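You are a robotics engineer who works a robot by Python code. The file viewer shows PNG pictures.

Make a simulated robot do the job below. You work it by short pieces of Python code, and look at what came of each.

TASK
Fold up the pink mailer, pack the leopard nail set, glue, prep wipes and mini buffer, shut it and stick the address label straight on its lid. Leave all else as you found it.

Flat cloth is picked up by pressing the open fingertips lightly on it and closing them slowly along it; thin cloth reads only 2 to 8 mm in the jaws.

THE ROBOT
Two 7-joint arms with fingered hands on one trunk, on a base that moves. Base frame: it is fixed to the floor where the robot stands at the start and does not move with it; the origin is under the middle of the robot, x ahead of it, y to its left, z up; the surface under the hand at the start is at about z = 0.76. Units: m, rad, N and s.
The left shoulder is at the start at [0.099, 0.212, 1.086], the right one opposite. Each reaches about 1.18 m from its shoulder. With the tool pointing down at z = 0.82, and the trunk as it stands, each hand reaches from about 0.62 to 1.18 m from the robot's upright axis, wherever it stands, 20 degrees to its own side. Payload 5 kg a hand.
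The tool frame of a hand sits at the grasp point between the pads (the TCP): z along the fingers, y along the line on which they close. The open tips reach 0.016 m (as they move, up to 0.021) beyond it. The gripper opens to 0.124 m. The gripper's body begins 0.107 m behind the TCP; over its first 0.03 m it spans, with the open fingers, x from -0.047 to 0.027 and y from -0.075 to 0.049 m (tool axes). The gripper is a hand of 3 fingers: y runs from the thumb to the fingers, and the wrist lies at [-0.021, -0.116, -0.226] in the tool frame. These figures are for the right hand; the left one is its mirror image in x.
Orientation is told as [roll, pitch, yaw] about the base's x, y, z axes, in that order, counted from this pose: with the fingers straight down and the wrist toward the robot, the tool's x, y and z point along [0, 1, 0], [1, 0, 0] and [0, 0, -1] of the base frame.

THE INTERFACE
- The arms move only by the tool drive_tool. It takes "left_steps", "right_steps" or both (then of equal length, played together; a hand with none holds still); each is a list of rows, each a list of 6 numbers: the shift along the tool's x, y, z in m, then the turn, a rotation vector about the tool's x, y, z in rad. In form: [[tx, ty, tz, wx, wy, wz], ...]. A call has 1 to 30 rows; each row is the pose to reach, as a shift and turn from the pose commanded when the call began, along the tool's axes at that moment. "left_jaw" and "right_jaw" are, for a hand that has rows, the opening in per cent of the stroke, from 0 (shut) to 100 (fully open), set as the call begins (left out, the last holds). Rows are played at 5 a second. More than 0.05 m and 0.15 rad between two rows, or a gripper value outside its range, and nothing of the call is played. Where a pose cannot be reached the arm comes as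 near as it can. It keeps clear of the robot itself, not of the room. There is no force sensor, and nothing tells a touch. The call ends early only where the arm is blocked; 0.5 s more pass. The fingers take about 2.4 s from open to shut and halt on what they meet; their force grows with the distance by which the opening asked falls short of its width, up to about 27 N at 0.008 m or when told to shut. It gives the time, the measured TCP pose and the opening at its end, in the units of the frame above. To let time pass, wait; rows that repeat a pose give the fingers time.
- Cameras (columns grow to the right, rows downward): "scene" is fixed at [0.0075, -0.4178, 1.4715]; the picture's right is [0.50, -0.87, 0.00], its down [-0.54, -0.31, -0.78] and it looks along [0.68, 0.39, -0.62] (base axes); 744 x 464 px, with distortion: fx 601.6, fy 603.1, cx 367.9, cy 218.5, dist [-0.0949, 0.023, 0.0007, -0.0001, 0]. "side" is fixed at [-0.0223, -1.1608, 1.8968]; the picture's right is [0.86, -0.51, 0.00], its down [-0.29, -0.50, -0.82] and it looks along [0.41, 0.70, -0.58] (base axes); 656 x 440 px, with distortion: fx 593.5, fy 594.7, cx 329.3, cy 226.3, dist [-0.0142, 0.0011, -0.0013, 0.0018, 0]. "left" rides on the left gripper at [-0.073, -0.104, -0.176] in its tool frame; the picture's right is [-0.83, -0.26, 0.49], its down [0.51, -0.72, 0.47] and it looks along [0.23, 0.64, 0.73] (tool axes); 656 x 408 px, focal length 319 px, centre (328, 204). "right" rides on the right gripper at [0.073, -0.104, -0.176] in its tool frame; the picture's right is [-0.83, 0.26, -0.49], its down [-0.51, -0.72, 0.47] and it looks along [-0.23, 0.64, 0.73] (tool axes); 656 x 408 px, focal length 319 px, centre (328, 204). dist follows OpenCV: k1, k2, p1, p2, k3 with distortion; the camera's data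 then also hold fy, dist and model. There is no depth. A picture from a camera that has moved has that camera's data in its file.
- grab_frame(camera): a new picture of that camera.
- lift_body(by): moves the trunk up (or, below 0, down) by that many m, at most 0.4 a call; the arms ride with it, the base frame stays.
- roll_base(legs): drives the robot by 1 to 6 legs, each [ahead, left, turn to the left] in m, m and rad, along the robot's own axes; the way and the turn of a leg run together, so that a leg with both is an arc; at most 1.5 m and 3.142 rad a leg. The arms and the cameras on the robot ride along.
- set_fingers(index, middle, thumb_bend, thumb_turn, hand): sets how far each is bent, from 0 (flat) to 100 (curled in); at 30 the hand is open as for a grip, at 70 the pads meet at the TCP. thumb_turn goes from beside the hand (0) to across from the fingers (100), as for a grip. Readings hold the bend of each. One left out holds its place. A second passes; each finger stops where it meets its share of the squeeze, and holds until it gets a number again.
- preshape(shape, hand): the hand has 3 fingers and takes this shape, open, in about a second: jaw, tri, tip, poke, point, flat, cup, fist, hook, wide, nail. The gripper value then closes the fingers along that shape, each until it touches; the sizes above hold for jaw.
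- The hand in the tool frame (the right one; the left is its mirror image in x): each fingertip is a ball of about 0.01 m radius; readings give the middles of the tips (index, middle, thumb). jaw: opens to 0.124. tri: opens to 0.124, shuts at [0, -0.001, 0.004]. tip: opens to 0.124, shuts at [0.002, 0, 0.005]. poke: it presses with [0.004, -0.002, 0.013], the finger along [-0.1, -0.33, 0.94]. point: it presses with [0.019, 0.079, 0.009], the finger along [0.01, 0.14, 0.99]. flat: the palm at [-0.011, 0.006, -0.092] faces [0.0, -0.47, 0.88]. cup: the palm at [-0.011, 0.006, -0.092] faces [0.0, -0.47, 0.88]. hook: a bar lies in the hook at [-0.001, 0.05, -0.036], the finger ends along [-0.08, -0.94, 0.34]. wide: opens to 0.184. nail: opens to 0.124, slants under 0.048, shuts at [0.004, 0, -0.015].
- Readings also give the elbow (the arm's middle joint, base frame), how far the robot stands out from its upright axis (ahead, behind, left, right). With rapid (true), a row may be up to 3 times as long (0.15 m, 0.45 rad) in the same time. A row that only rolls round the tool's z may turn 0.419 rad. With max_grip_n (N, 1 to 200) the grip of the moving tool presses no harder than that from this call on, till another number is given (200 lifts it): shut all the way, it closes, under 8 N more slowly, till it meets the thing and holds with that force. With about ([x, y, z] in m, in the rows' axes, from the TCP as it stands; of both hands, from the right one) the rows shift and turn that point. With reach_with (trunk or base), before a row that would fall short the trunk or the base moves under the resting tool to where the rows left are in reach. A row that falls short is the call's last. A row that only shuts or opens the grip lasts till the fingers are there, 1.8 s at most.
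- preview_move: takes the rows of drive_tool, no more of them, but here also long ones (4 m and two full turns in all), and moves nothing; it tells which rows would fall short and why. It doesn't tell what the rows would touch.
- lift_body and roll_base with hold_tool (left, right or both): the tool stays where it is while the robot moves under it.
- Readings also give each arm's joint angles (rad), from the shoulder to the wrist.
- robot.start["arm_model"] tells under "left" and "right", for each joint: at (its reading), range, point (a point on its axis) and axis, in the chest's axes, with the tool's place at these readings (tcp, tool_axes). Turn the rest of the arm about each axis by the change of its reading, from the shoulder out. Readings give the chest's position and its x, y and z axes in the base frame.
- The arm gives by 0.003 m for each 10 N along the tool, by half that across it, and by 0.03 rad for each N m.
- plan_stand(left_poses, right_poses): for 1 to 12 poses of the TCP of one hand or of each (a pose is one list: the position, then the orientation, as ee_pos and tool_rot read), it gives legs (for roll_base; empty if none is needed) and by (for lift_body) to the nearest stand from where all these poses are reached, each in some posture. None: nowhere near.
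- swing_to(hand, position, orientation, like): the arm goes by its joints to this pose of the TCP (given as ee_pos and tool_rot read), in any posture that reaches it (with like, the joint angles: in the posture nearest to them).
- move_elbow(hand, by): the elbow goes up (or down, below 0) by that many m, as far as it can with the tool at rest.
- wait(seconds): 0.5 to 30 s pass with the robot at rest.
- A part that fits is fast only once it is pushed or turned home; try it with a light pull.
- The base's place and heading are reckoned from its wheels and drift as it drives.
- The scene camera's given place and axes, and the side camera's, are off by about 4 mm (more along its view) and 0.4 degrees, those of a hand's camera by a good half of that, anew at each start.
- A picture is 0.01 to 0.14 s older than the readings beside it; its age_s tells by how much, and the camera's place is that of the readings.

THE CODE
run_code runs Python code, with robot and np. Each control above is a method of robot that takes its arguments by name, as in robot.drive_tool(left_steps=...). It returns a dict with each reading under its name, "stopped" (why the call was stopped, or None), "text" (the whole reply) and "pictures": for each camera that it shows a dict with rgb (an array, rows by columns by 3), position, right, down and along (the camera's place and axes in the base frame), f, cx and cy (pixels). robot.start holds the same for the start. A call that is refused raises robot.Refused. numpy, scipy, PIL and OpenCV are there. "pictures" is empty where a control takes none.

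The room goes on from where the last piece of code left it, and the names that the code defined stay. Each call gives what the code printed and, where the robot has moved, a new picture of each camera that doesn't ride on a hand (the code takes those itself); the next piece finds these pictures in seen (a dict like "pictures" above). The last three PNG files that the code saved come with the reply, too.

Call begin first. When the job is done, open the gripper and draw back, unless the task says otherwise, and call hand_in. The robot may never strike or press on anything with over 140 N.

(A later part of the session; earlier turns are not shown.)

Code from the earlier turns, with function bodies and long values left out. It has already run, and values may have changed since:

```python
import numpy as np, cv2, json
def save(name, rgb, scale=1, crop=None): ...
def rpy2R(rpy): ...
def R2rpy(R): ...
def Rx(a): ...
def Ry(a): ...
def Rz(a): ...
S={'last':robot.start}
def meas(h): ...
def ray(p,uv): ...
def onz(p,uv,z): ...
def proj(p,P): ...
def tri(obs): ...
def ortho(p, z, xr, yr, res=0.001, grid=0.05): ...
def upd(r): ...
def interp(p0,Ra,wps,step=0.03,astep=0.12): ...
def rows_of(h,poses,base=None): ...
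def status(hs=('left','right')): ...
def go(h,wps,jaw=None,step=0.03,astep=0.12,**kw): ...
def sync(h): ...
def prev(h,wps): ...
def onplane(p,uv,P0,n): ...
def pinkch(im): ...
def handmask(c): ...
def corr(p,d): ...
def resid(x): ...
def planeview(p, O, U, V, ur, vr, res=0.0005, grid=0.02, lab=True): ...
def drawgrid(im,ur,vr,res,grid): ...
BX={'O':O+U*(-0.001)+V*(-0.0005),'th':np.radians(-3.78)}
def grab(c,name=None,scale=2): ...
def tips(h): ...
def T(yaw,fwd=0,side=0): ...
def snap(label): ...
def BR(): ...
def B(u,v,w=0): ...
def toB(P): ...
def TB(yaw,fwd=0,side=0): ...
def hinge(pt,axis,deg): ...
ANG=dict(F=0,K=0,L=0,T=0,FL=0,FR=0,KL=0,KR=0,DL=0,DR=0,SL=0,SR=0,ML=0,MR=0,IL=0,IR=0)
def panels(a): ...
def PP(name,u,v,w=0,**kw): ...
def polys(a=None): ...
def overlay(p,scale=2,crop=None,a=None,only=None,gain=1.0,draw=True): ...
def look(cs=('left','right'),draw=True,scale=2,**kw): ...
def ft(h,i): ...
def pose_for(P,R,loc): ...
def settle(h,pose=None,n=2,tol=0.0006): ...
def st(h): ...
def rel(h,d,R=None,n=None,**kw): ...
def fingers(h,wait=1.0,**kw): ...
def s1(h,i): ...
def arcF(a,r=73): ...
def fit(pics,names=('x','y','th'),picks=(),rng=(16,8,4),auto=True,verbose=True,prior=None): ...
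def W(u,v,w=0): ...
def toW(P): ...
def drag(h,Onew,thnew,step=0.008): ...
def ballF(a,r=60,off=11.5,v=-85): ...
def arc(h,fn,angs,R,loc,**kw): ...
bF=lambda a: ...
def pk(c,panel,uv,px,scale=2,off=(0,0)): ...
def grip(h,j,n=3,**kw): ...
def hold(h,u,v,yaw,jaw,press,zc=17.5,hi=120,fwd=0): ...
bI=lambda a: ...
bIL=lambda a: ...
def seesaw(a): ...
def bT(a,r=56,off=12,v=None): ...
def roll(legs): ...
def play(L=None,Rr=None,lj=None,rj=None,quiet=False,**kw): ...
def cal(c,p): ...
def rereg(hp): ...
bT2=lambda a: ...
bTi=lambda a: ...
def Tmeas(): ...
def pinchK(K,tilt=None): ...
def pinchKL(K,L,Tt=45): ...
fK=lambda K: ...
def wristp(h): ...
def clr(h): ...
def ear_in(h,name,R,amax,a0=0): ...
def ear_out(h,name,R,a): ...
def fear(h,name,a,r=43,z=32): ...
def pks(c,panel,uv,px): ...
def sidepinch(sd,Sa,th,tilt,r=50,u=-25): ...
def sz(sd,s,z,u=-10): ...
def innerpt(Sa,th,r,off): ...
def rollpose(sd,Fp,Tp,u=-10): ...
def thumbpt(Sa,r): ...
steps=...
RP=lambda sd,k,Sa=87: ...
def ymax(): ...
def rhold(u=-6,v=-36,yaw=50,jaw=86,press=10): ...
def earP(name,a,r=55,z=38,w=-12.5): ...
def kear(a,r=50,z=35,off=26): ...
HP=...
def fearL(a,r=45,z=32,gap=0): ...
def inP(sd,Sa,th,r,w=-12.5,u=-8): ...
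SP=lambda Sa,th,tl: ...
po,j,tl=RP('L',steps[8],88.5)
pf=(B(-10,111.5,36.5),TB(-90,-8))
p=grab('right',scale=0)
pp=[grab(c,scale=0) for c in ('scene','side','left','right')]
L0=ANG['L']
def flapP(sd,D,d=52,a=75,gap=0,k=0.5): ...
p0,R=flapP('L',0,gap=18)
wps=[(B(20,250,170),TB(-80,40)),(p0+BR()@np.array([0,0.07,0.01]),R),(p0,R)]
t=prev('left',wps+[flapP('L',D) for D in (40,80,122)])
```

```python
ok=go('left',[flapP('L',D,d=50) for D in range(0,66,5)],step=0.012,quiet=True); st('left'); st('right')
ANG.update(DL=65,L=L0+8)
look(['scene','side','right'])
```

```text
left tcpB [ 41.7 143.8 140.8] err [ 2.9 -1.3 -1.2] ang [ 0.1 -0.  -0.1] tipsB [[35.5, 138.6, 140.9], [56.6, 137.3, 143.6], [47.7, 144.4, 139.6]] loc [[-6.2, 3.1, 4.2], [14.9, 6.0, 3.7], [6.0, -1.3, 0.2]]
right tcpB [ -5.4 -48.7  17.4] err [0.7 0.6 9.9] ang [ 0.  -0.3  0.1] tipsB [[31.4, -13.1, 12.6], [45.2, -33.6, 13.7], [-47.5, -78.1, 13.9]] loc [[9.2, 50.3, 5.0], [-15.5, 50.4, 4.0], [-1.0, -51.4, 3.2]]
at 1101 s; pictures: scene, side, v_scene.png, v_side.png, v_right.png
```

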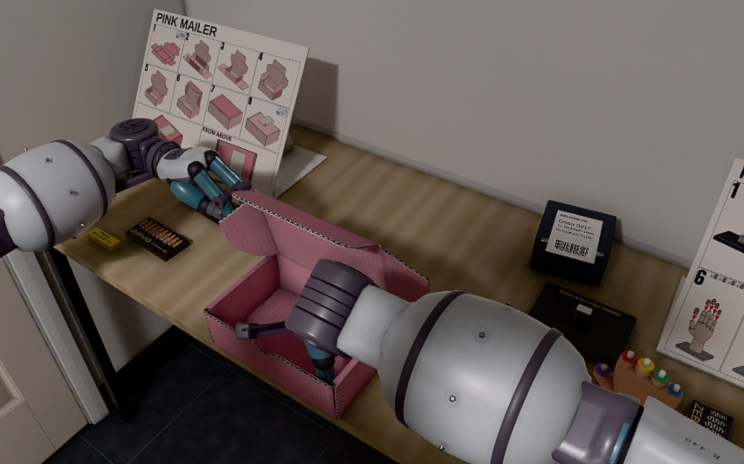

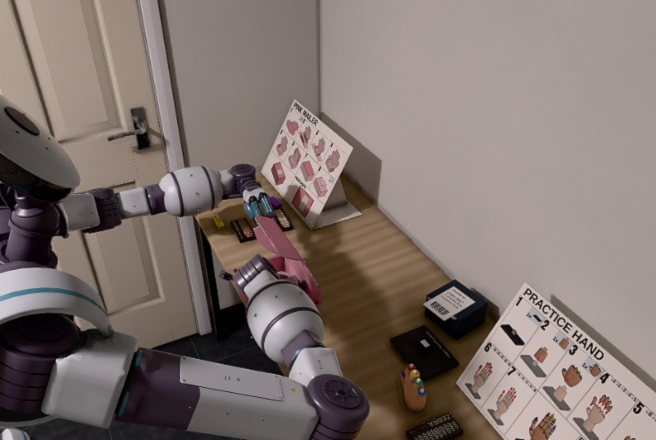

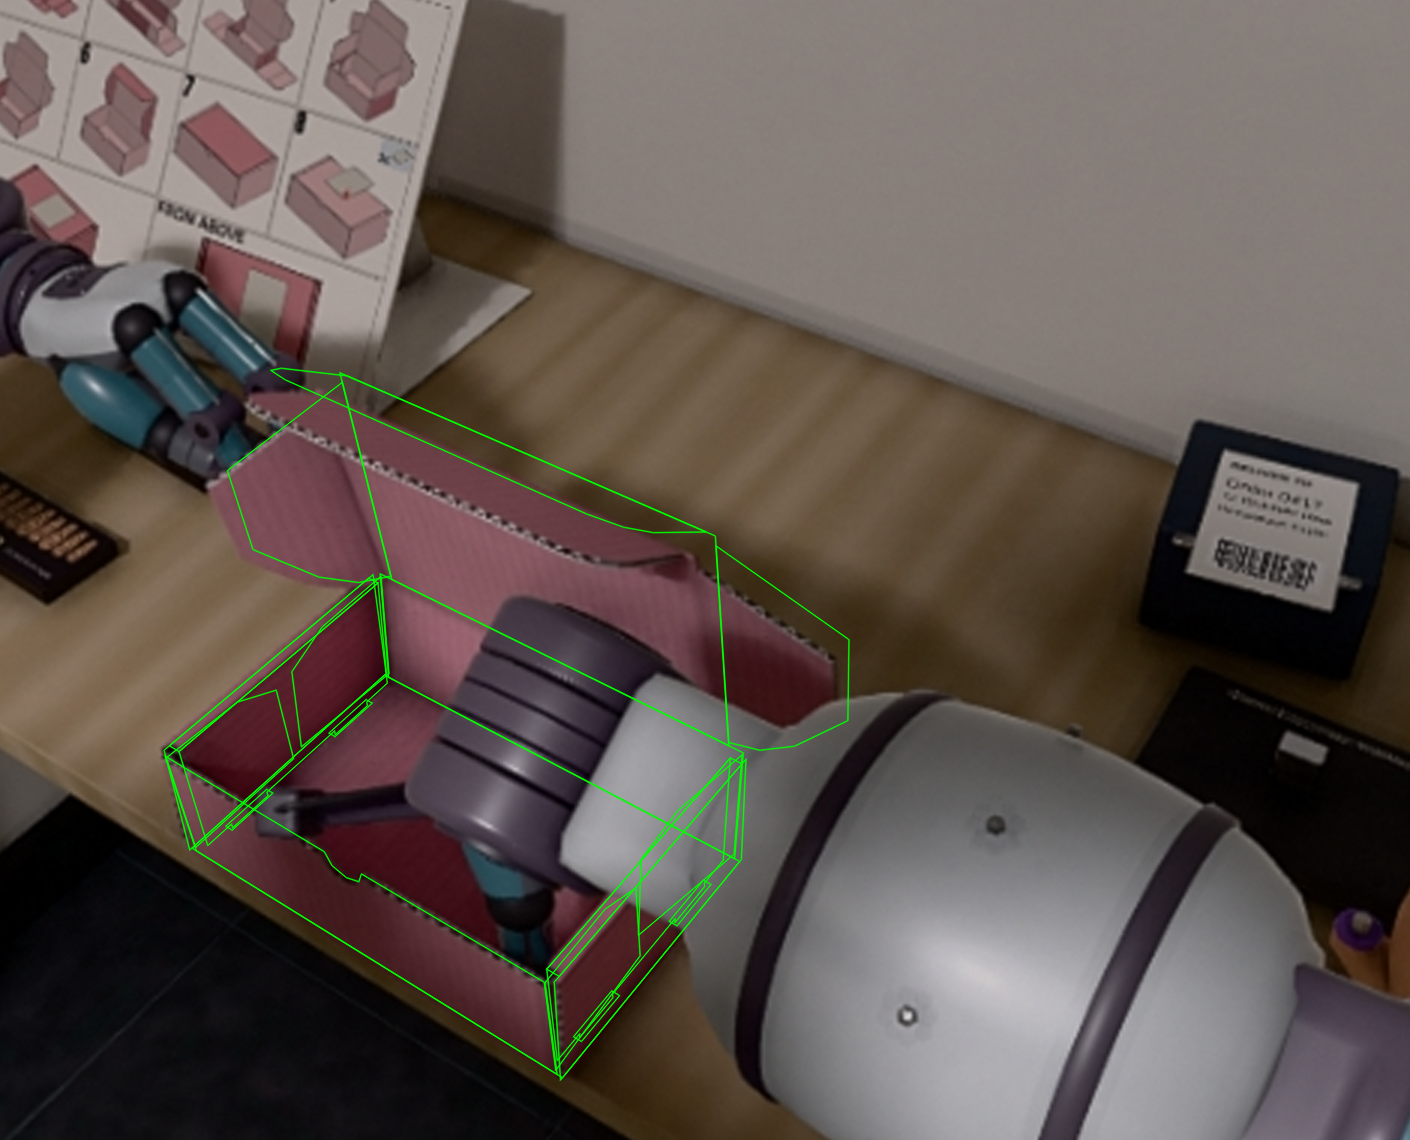

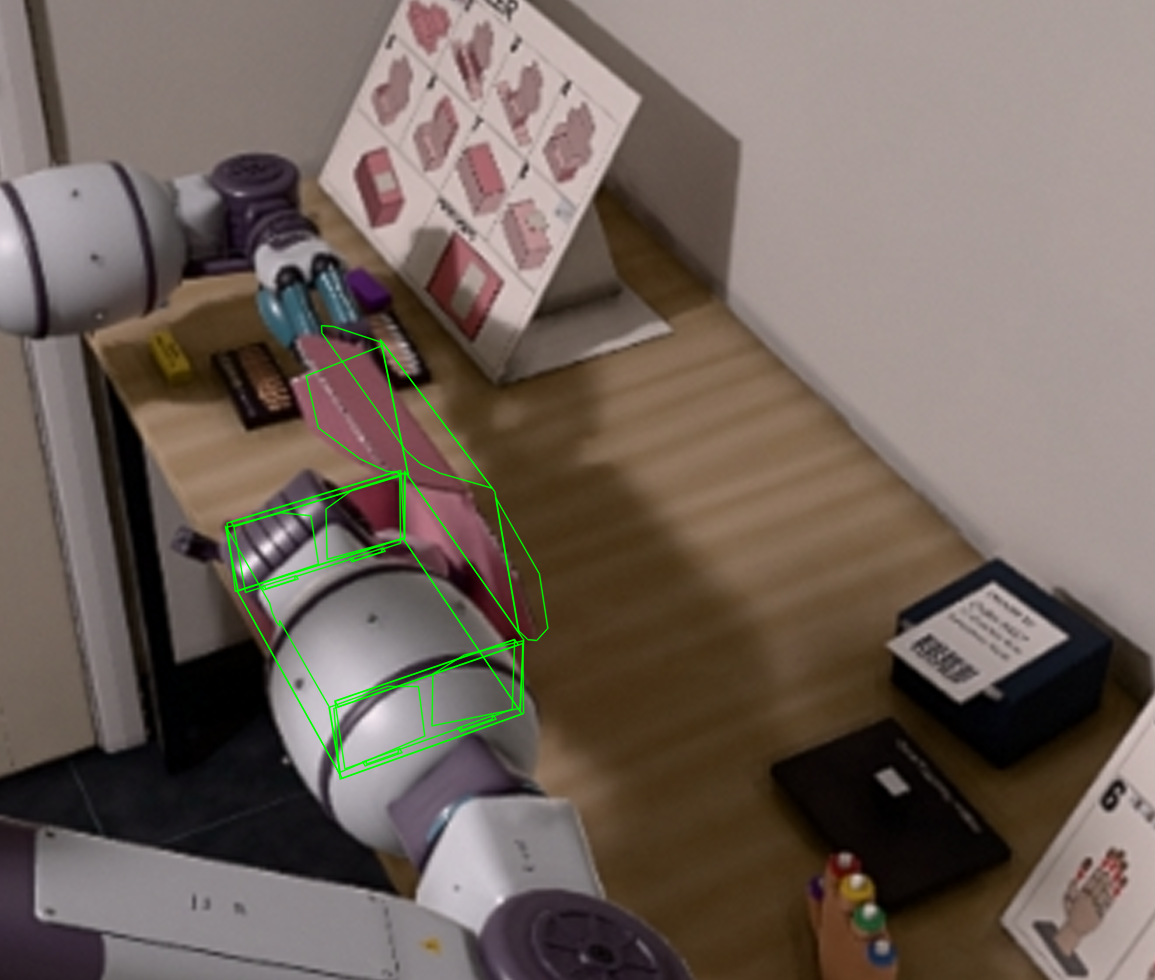

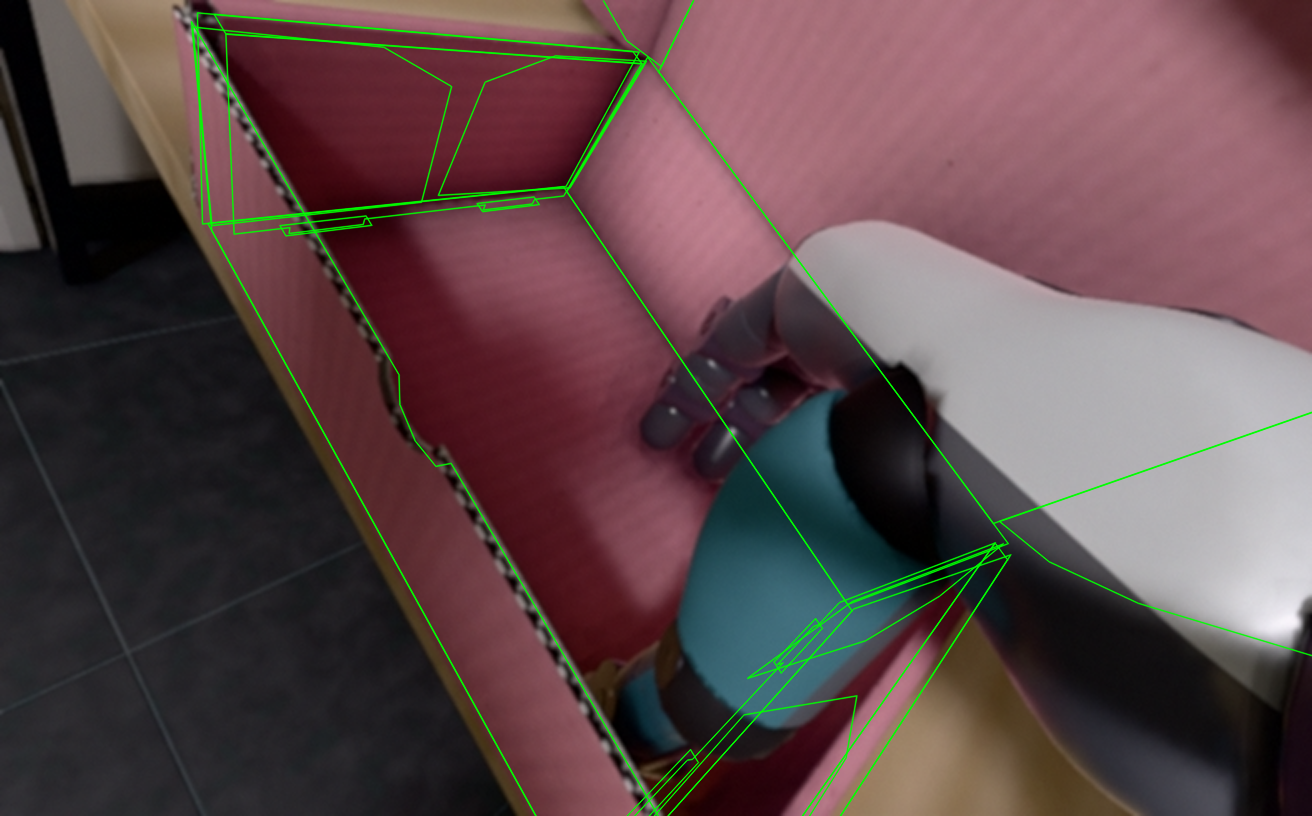

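```python
ok=go('left',[flapP('L',D,d=50,k=0.8) for D in list(range(68,123,6))+[124]],step=0.012,quiet=True); st('left'); st('right'); print(ymax())
ANG.update(DL=122,L=L0-12)
pp=[grab(c,scale=0) for c in ('scene','side')]
fit(pp,names=('L',),rng=(12,8,4))
look(['scene','side'])
```

```text
left tcpB [ 54.4  98.7 156.5] err [ 0.2 -0.2 -1.5] ang [-0.1  0.1 -0.2] tipsB [[54.3, 90.6, 156.6], [69.1, 105.7, 159.3], [57.9, 103.6, 155.3]] loc [[-6.2, 3.1, 4.2], [14.9, 6.0, 3.7], [6.0, -1.3, 0.2]]
right tcpB [ -5.  -48.7  17.3] err [1.1 0.6 9.8] ang [ 0.4 -0.2 -0.2] tipsB [[31.9, -13.2, 12.6], [45.6, -33.8, 13.5], [-47.3, -77.8, 13.8]] loc [[9.2, 50.3, 5.0], [-15.5, 50.4, 4.0], [-1.0, -51.4, 3.2]]
0.468
fit {'L': -8.1} n {'base': 43, 'F': 44, 'L': 21, 'T': 32, 'FL': 12, 'KL': 2, 'SL': 21, 'ML': 24, 'IL': 11, 'DR': 38, 'SR': 9, 'K': 1, 'KR': 1, 'IR': 1} med 0.69 picks []
at 1103 s; pictures: scene, side, v_scene.png, v_side.png
```

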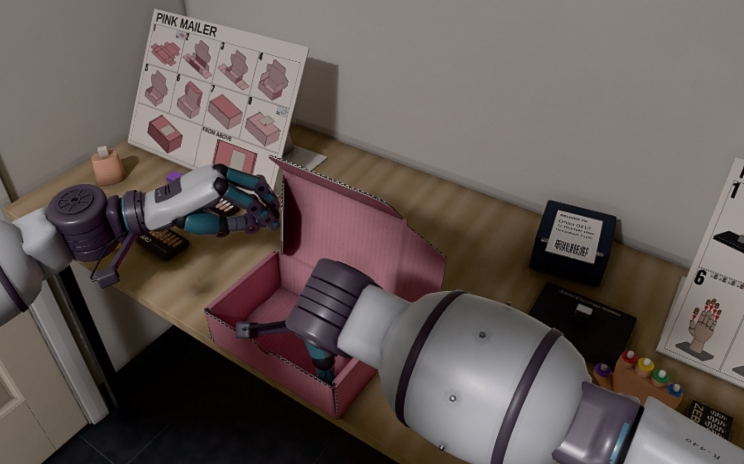

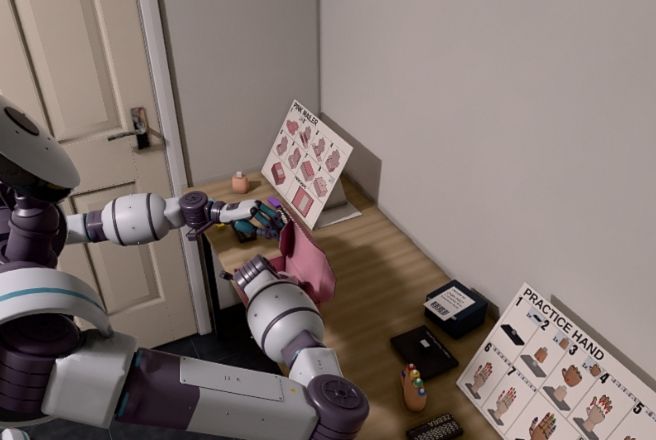

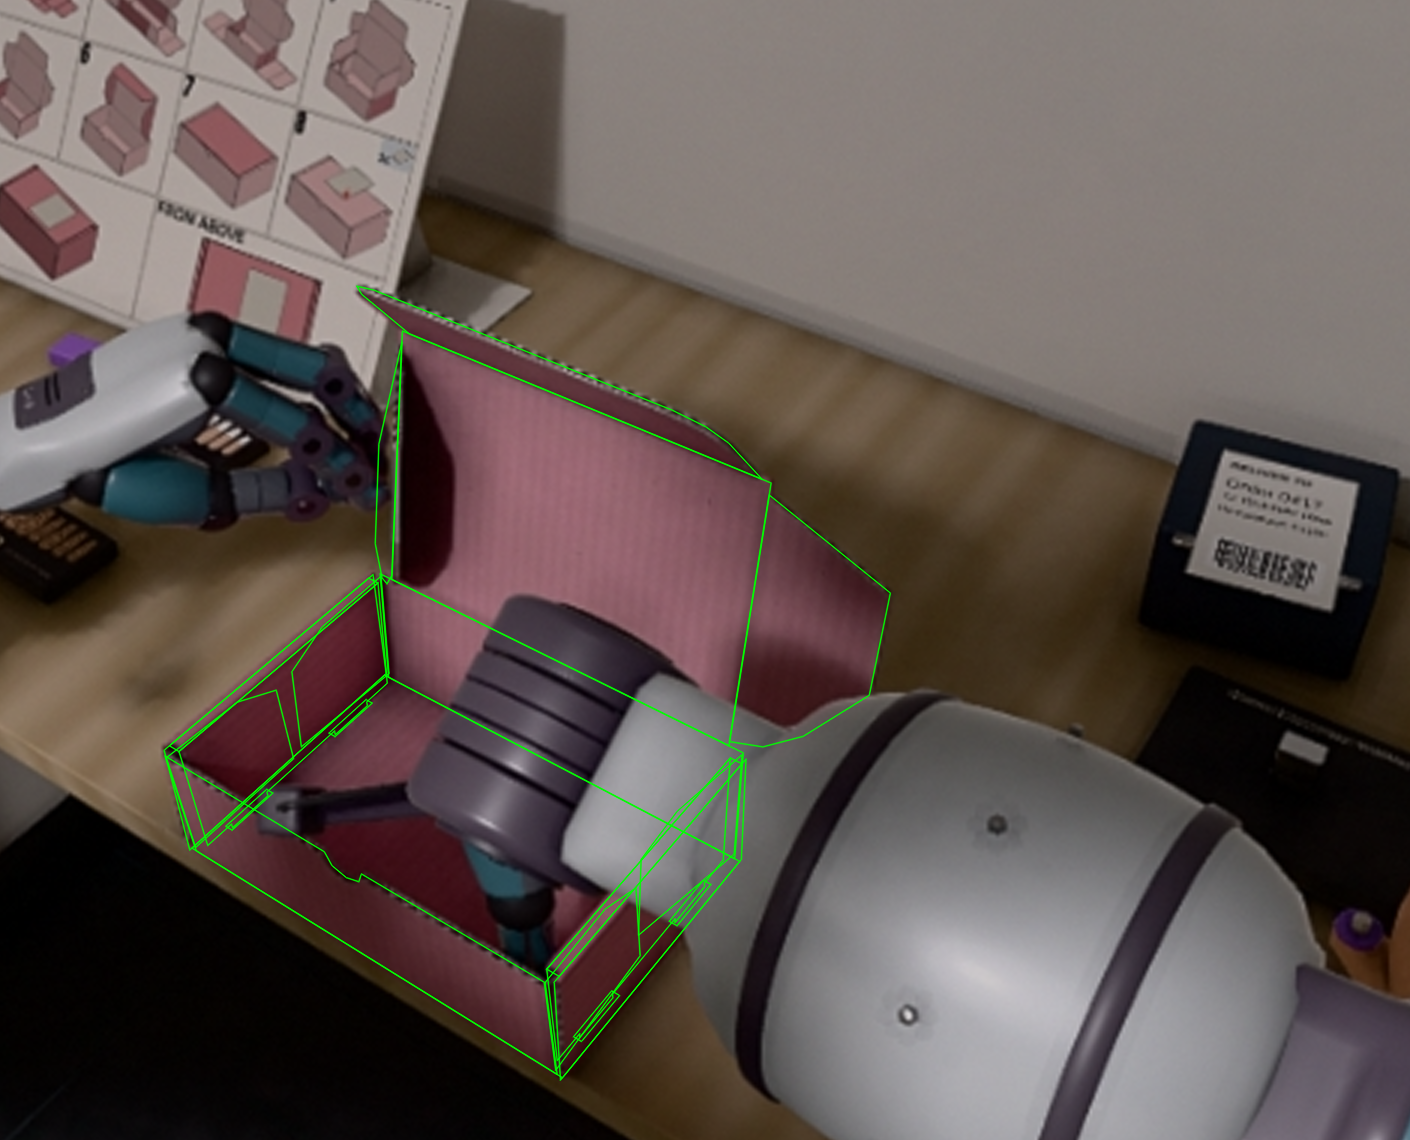

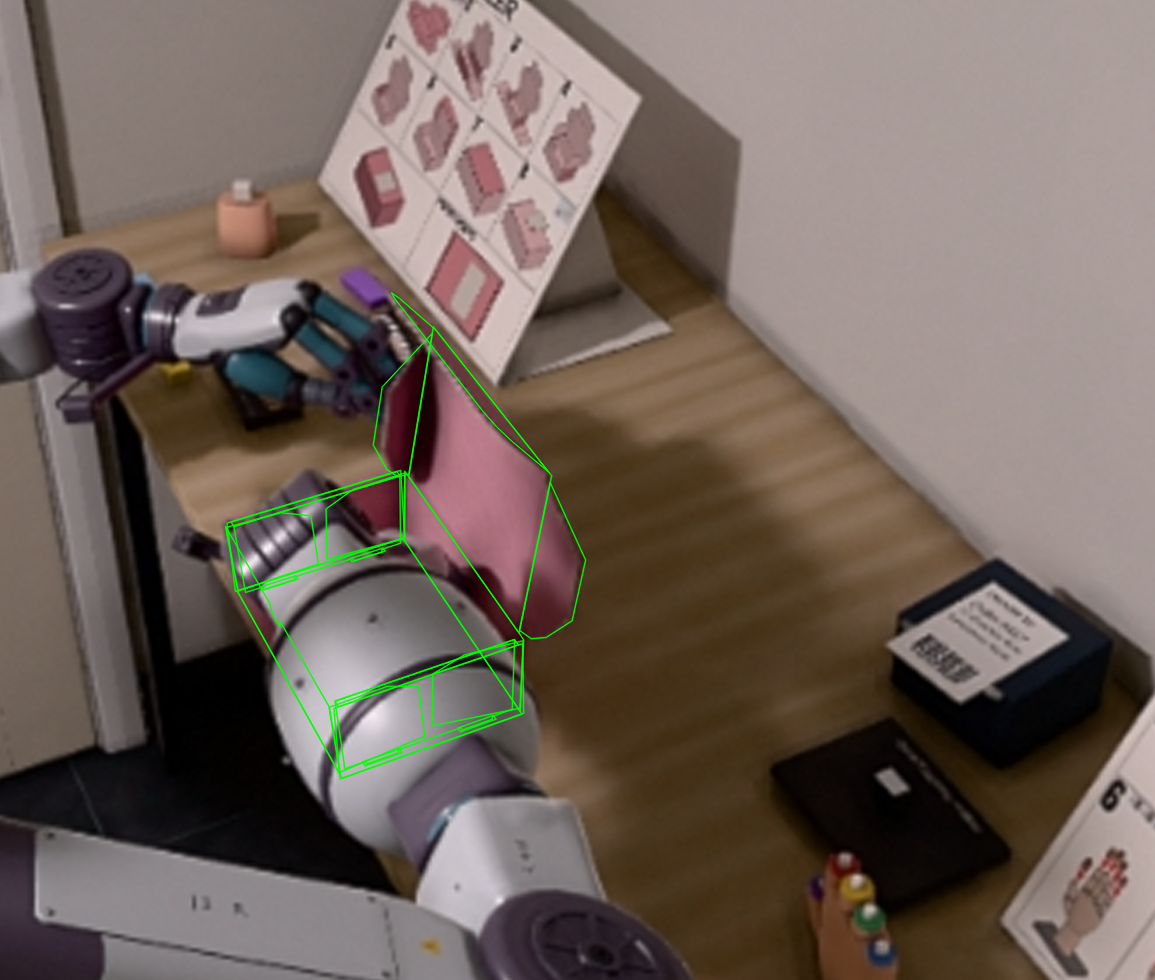

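```python
ok=go('left',[flapP('L',D,d=50,k=0.8*(D>95)) for D in (116,108,100,92,84,76)],step=0.015,quiet=True)
go('left',(B(-70,150,150),TB(-30,15)),quiet=True); print(ymax())
ANG.update(DL=90,L=L0)
pp=[grab(c,scale=0) for c in ('scene','side')]
fit(pp,names=('L',),rng=(12,8,4))
look(['scene','side','left'])
```

```text
0.559
fit {'L': -2.2} n {'base': 41, 'F': 46, 'L': 39, 'T': 41, 'FL': 14, 'KL': 5, 'DL': 26, 'SL': 23, 'ML': 27, 'IL': 11, 'DR': 37, 'SR': 11, 'K': 1, 'KR': 1, 'IR': 1} med 0.62 picks []
at 1109 s; pictures: scene, side, v_scene.png, v_side.png, v_left.png
```

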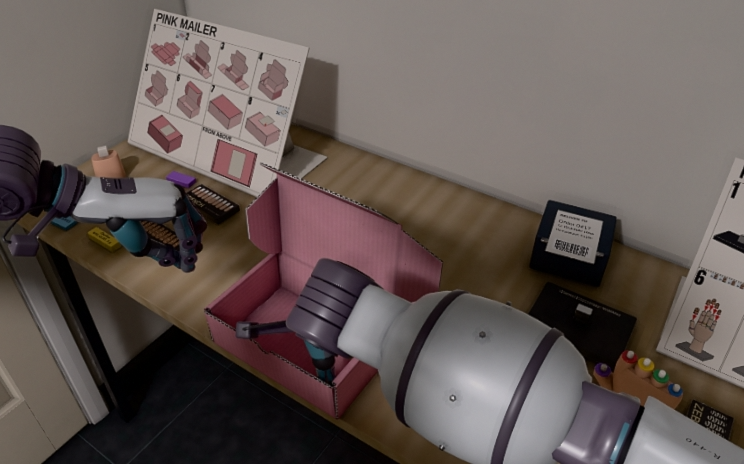

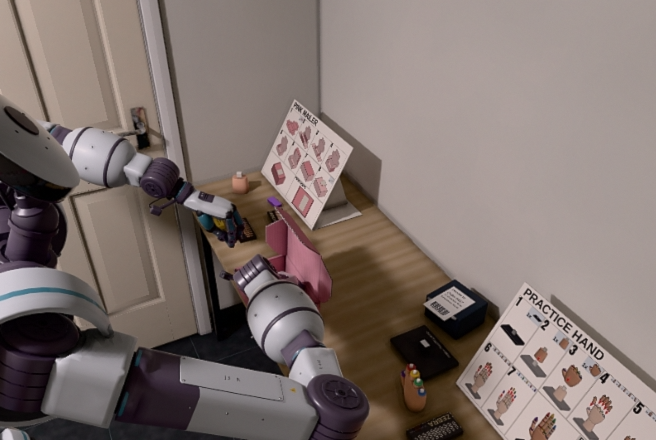

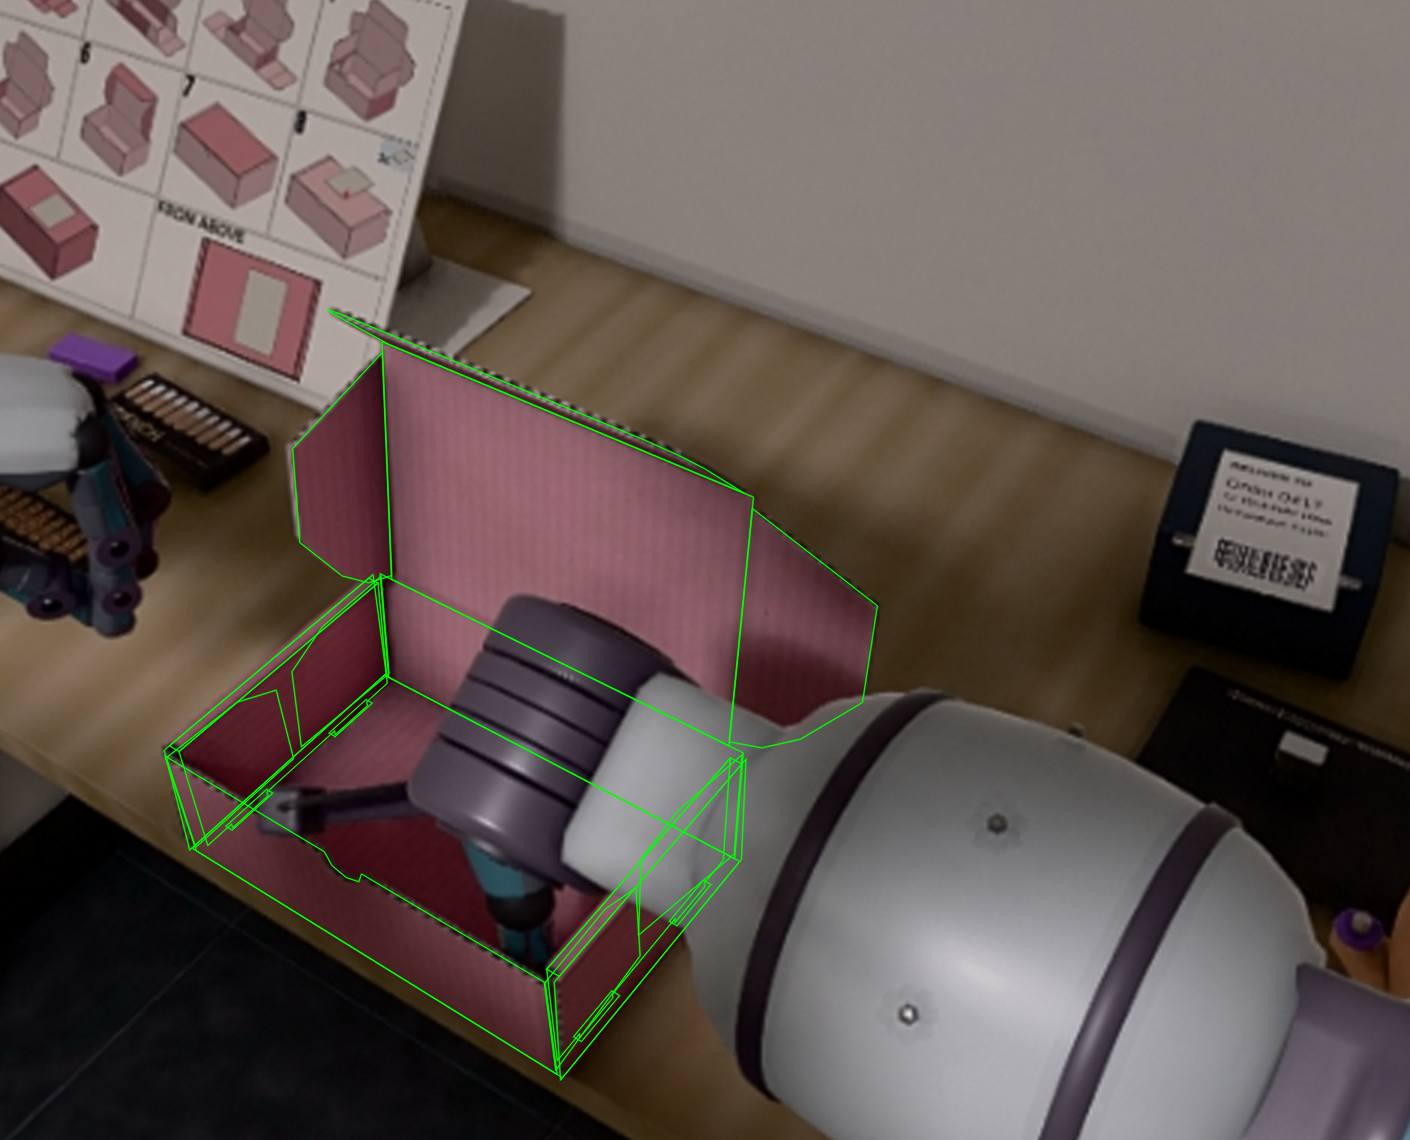

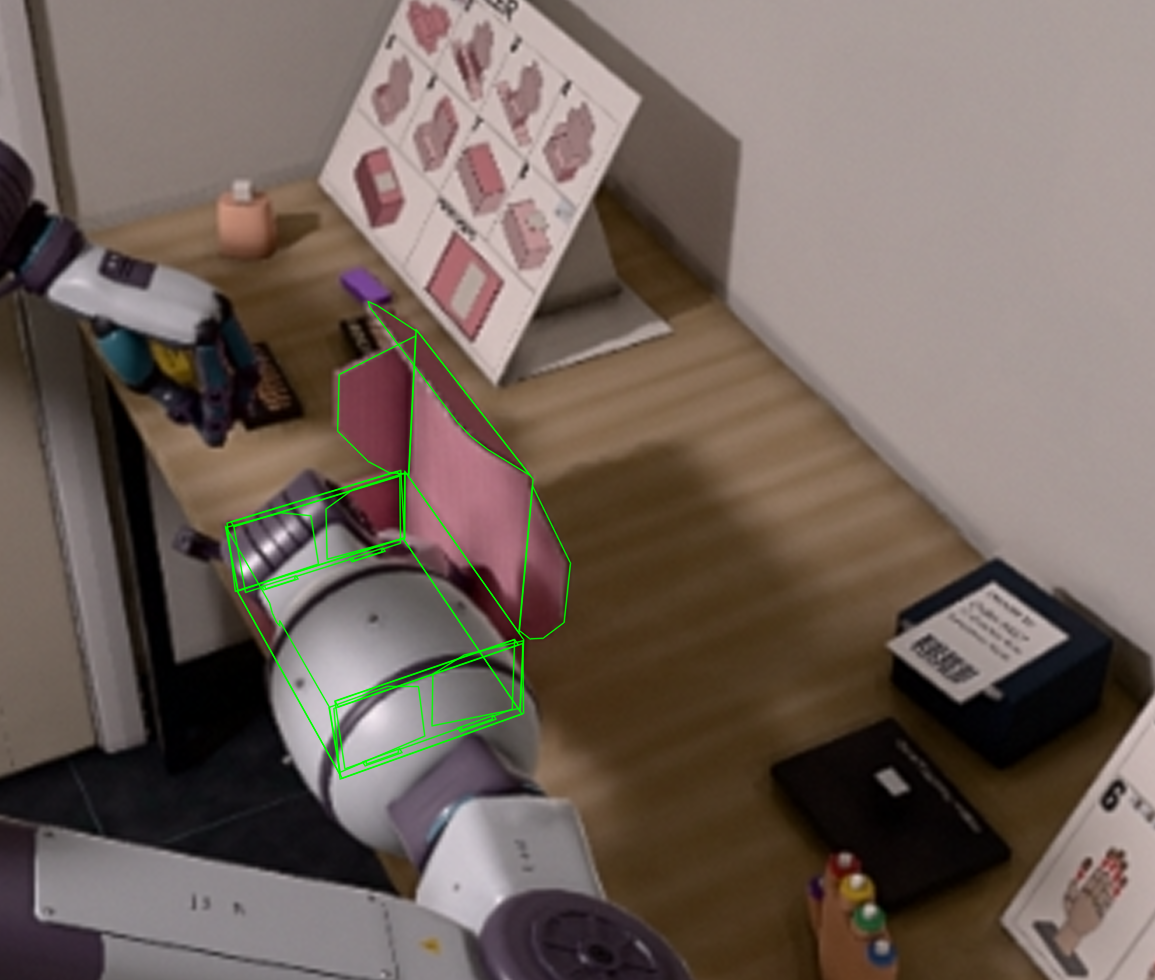

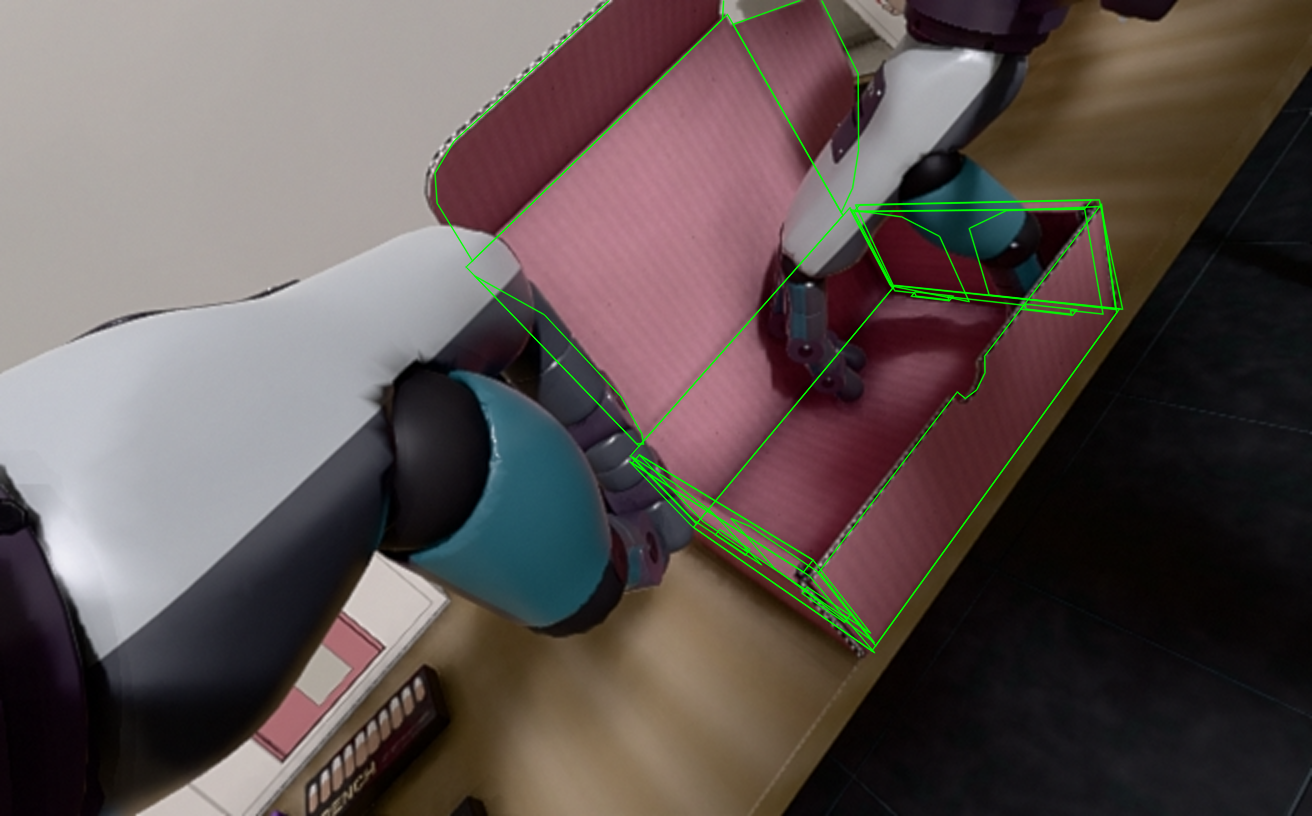

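```python
rel('right',(0,0,25),step=0.008); grip('right',40,n=2)
go('right',[(B(-25,-55,65),TB(35)),(B(-28,-58,105),TB(35)),(B(-40,-230,150),TB(60,25))],quiet=True); grip('right',0,n=2)
BX['O'][:2]=[0.4665,-0.0395]; BX['th']=np.radians(-4.2)
def lhold(u=-6,v=22,yaw=-50,jaw=86,press=10):
    R=TB(yaw)
    ok=go('left',[(B(-70,80,120),R),(B(u-18,v+6,100),R)],jaw=48,quiet=True); settle('left',tol=0.002)
    ok=ok and go('left',[(B(u-18,v+6,60),R),(B(u,v,36),R)],step=0.02,quiet=True)
    if not ok: return False
    grip('left',jaw,n=3); settle('left',tol=0.0015)
    ok=go('left',(B(u,v,17.5-press),R),step=0.004,quiet=True); st('left'); return ok
print(lhold(),ymax())
L0=-2
p0,R=flapP('R',0,d=50,gap=18)
wps=[(B(20,-250,170),TB(80,40)),(p0+BR()@np.array([0,-0.07,0.01]),R),(p0,R)]
t=prev('right',wps+[flapP('R',D,d=50) for D in (40,80,122)]); print(t)
look(['scene','side'])
```

```text
right gap 0.0504 loc [[8.4, 34.4, 5.6], [-15.1, 34.0, 4.8], [0.3, -34.8, 2.2]]
right gap 0.0 loc [[3.6, 6.5, 5.3], [-15.1, 1.8, 3.0], [-2.2, -6.0, 2.3]]
left gap 0.1058 loc [[-7.9, 62.9, 4.4], [16.3, 61.4, 4.7], [0.0, -64.0, 4.4]]
left tcpB [-4.9 21.8 17.4] err [ 1.1 -0.2  9.9] ang [-0.4 -1.  -0.2] tipsB [[29.3, -31.6, 13.9], [46.3, -14.8, 14.8], [-45.8, 71.0, 12.0]] loc [[-7.9, 62.9, 4.4], [15.9, 60.8, 3.7], [0.0, -64.0, 4.4]]
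True 0.467
every row is in reach
right fingertips at the last pose, as now bent (base frame): [[0.513, -0.135, 0.92], [0.522, -0.153, 0.918], [0.51, -0.146, 0.912]]
at 1128 s; pictures: scene, side, v_scene.png, v_side.png
```

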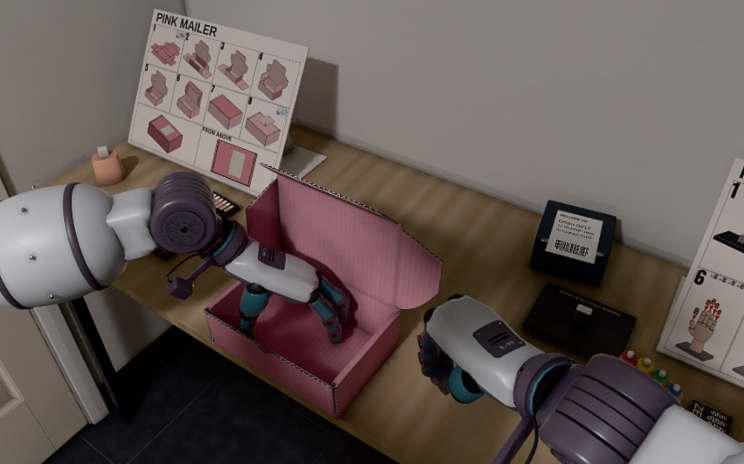

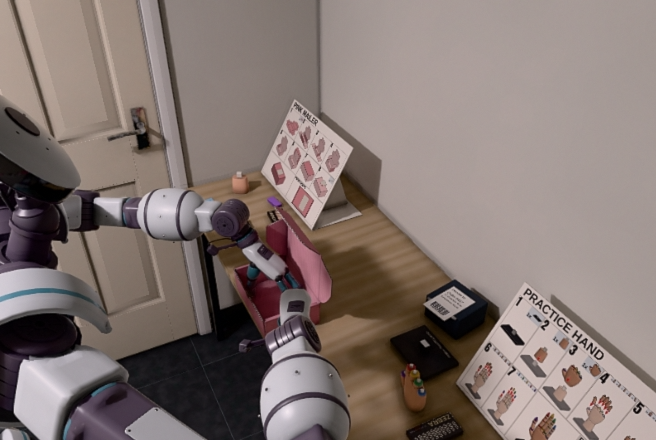

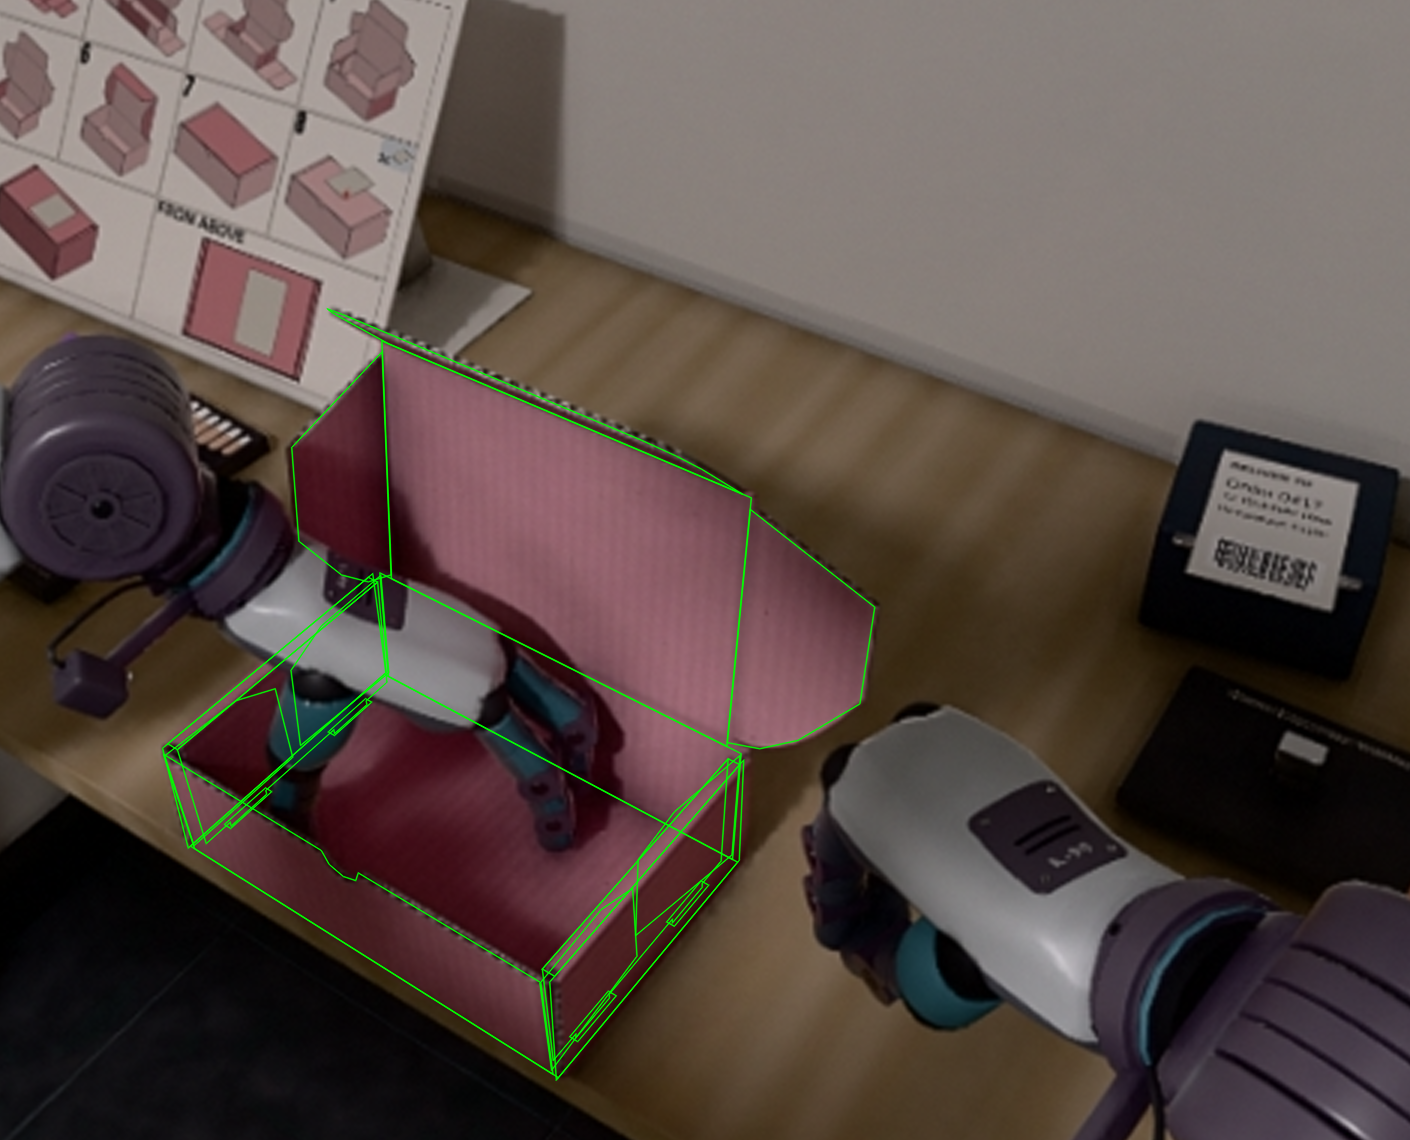

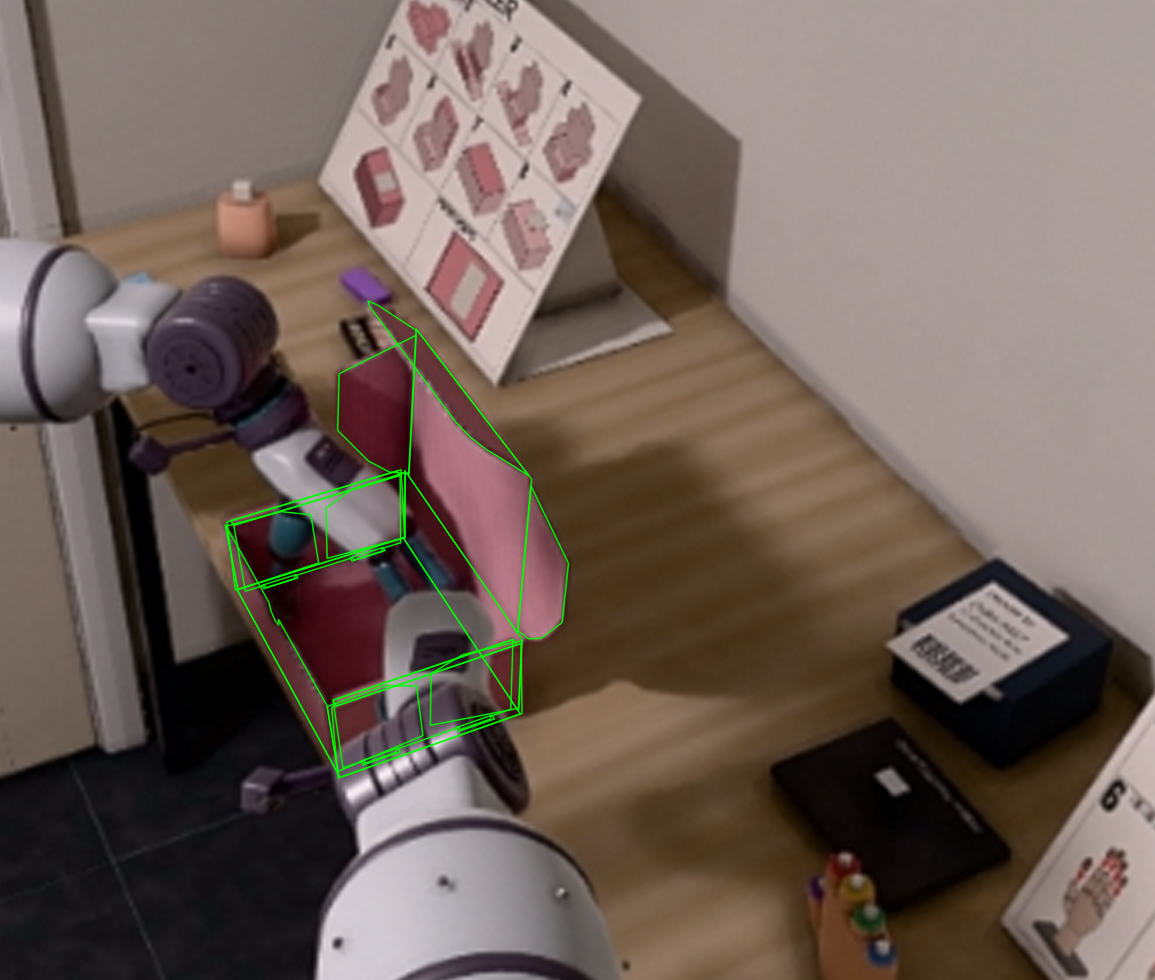

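```python
def flapP(sd,D,d=50,a=78,gap=0,k=0.8,fw=47):
    sv=1 if sd=='L' else -1
    MD=0.0044*min(max(D,0),30+0.1*(D-30)); Ld=k*MD/(d/1000)*(a/1000)*np.cos(np.radians(D))/0.0068
    R=TB(sv*max(-90,-165+D),fw,0); kw={'D'+sd:D,'L':L0+Ld}
    P=PP('D'+sd,147.5+a,sv*(104.5+d),0,**kw); n=PP('D'+sd,147.5+a,sv*(104.5+d),-1,**kw)-P; n/=np.linalg.norm(n)
    hp=[(np.array(q)*[sv,1,1],r) for q,r in HP]+[(np.array([-0.008*sv,0.008,0.013]),0.004),(np.array([0,-0.006,0.003]),0.0105)]
    p,_=pose_for(P,R,hp[0][0]); m=min((p+R@q-P)@n-rad for q,rad in hp)
    return (p+n*(0.002-m+gap/1000),R)
p0,R=flapP('R',0,gap=16)
wps=[(B(20,-240,180),TB(80,35)),(p0+BR()@np.array([0,-0.055,0.025]),R),(p0,R)]
ok=go('right',wps[:2],quiet=True); clr('right'); settle('right',tol=0.002)
ok=ok and go('right',wps[2:],quiet=True); st('right'); clr('right')
ok=ok and go('right',[flapP('R',D,k=0.6) for D in range(0,66,5)]+[flapP('R',D) for D in list(range(70,120,6))+[122]],step=0.012,quiet=True); st('right'); st('left')
ANG.update(DR=125,L=L0-10)
pp=[grab(c,scale=0) for c in ('scene','side')]
fit(pp,names=('L',),rng=(12,8,4))
look(['scene','side','left'])
```

```text
right forearm axis to card 305 ('DR', 1.0) elbowB [-139. -702.  474.] wristB [ 148. -463.  243.]
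right tcpB [ 122.2 -158.6  146.2] err [-2.9  3.7 -1.1] ang [ 0.1 -0.1  0.1] tipsB [[118.6, -150.3, 147.4], [137.3, -155.1, 145.5], [124.5, -161.0, 140.2]] loc [[3.6, 6.5, 5.3], [-15.1, 1.8, 3.0], [-2.2, -6.0, 2.3]]
right forearm axis to card 242 ('DR', 1.0) elbowB [-120. -671.  450.] wristB [ 143. -403.  215.]
right tcpB [  58.9 -100.1  165.4] err [-1.6  0.6  2.2] ang [0.3 0.1 0.2] tipsB [[56.5, -90.2, 165.7], [72.2, -109.3, 164.2], [57.9, -102.3, 159.2]] loc [[8.8, 3.6, 3.5], [-15.8, 1.5, 3.2], [-1.0, -6.1, 2.6]]
left tcpB [-2.3 21.8 17.6] err [ 3.7 -0.2 10.1] ang [-0.4 -1.1  0.1] tipsB [[32.3, -31.4, 14.2], [53.2, -19.8, 13.4], [-43.7, 68.2, 11.9]] loc [[-7.9, 62.9, 4.4], [15.6, 67.5, 5.5], [-1.8, -62.3, 4.6]]
fit {'L': -3.0} n {'base': 52, 'F': 53, 'K': 15, 'L': 43, 'T': 37, 'FL': 19, 'SL': 22, 'ML': 11, 'IL': 8, 'KR': 15, 'SR': 29, 'DL': 7, 'DR': 10, 'IR': 12} med 1.11 picks []
at 1141 s; pictures: scene, side, v_scene.png, v_side.png, v_left.png
```

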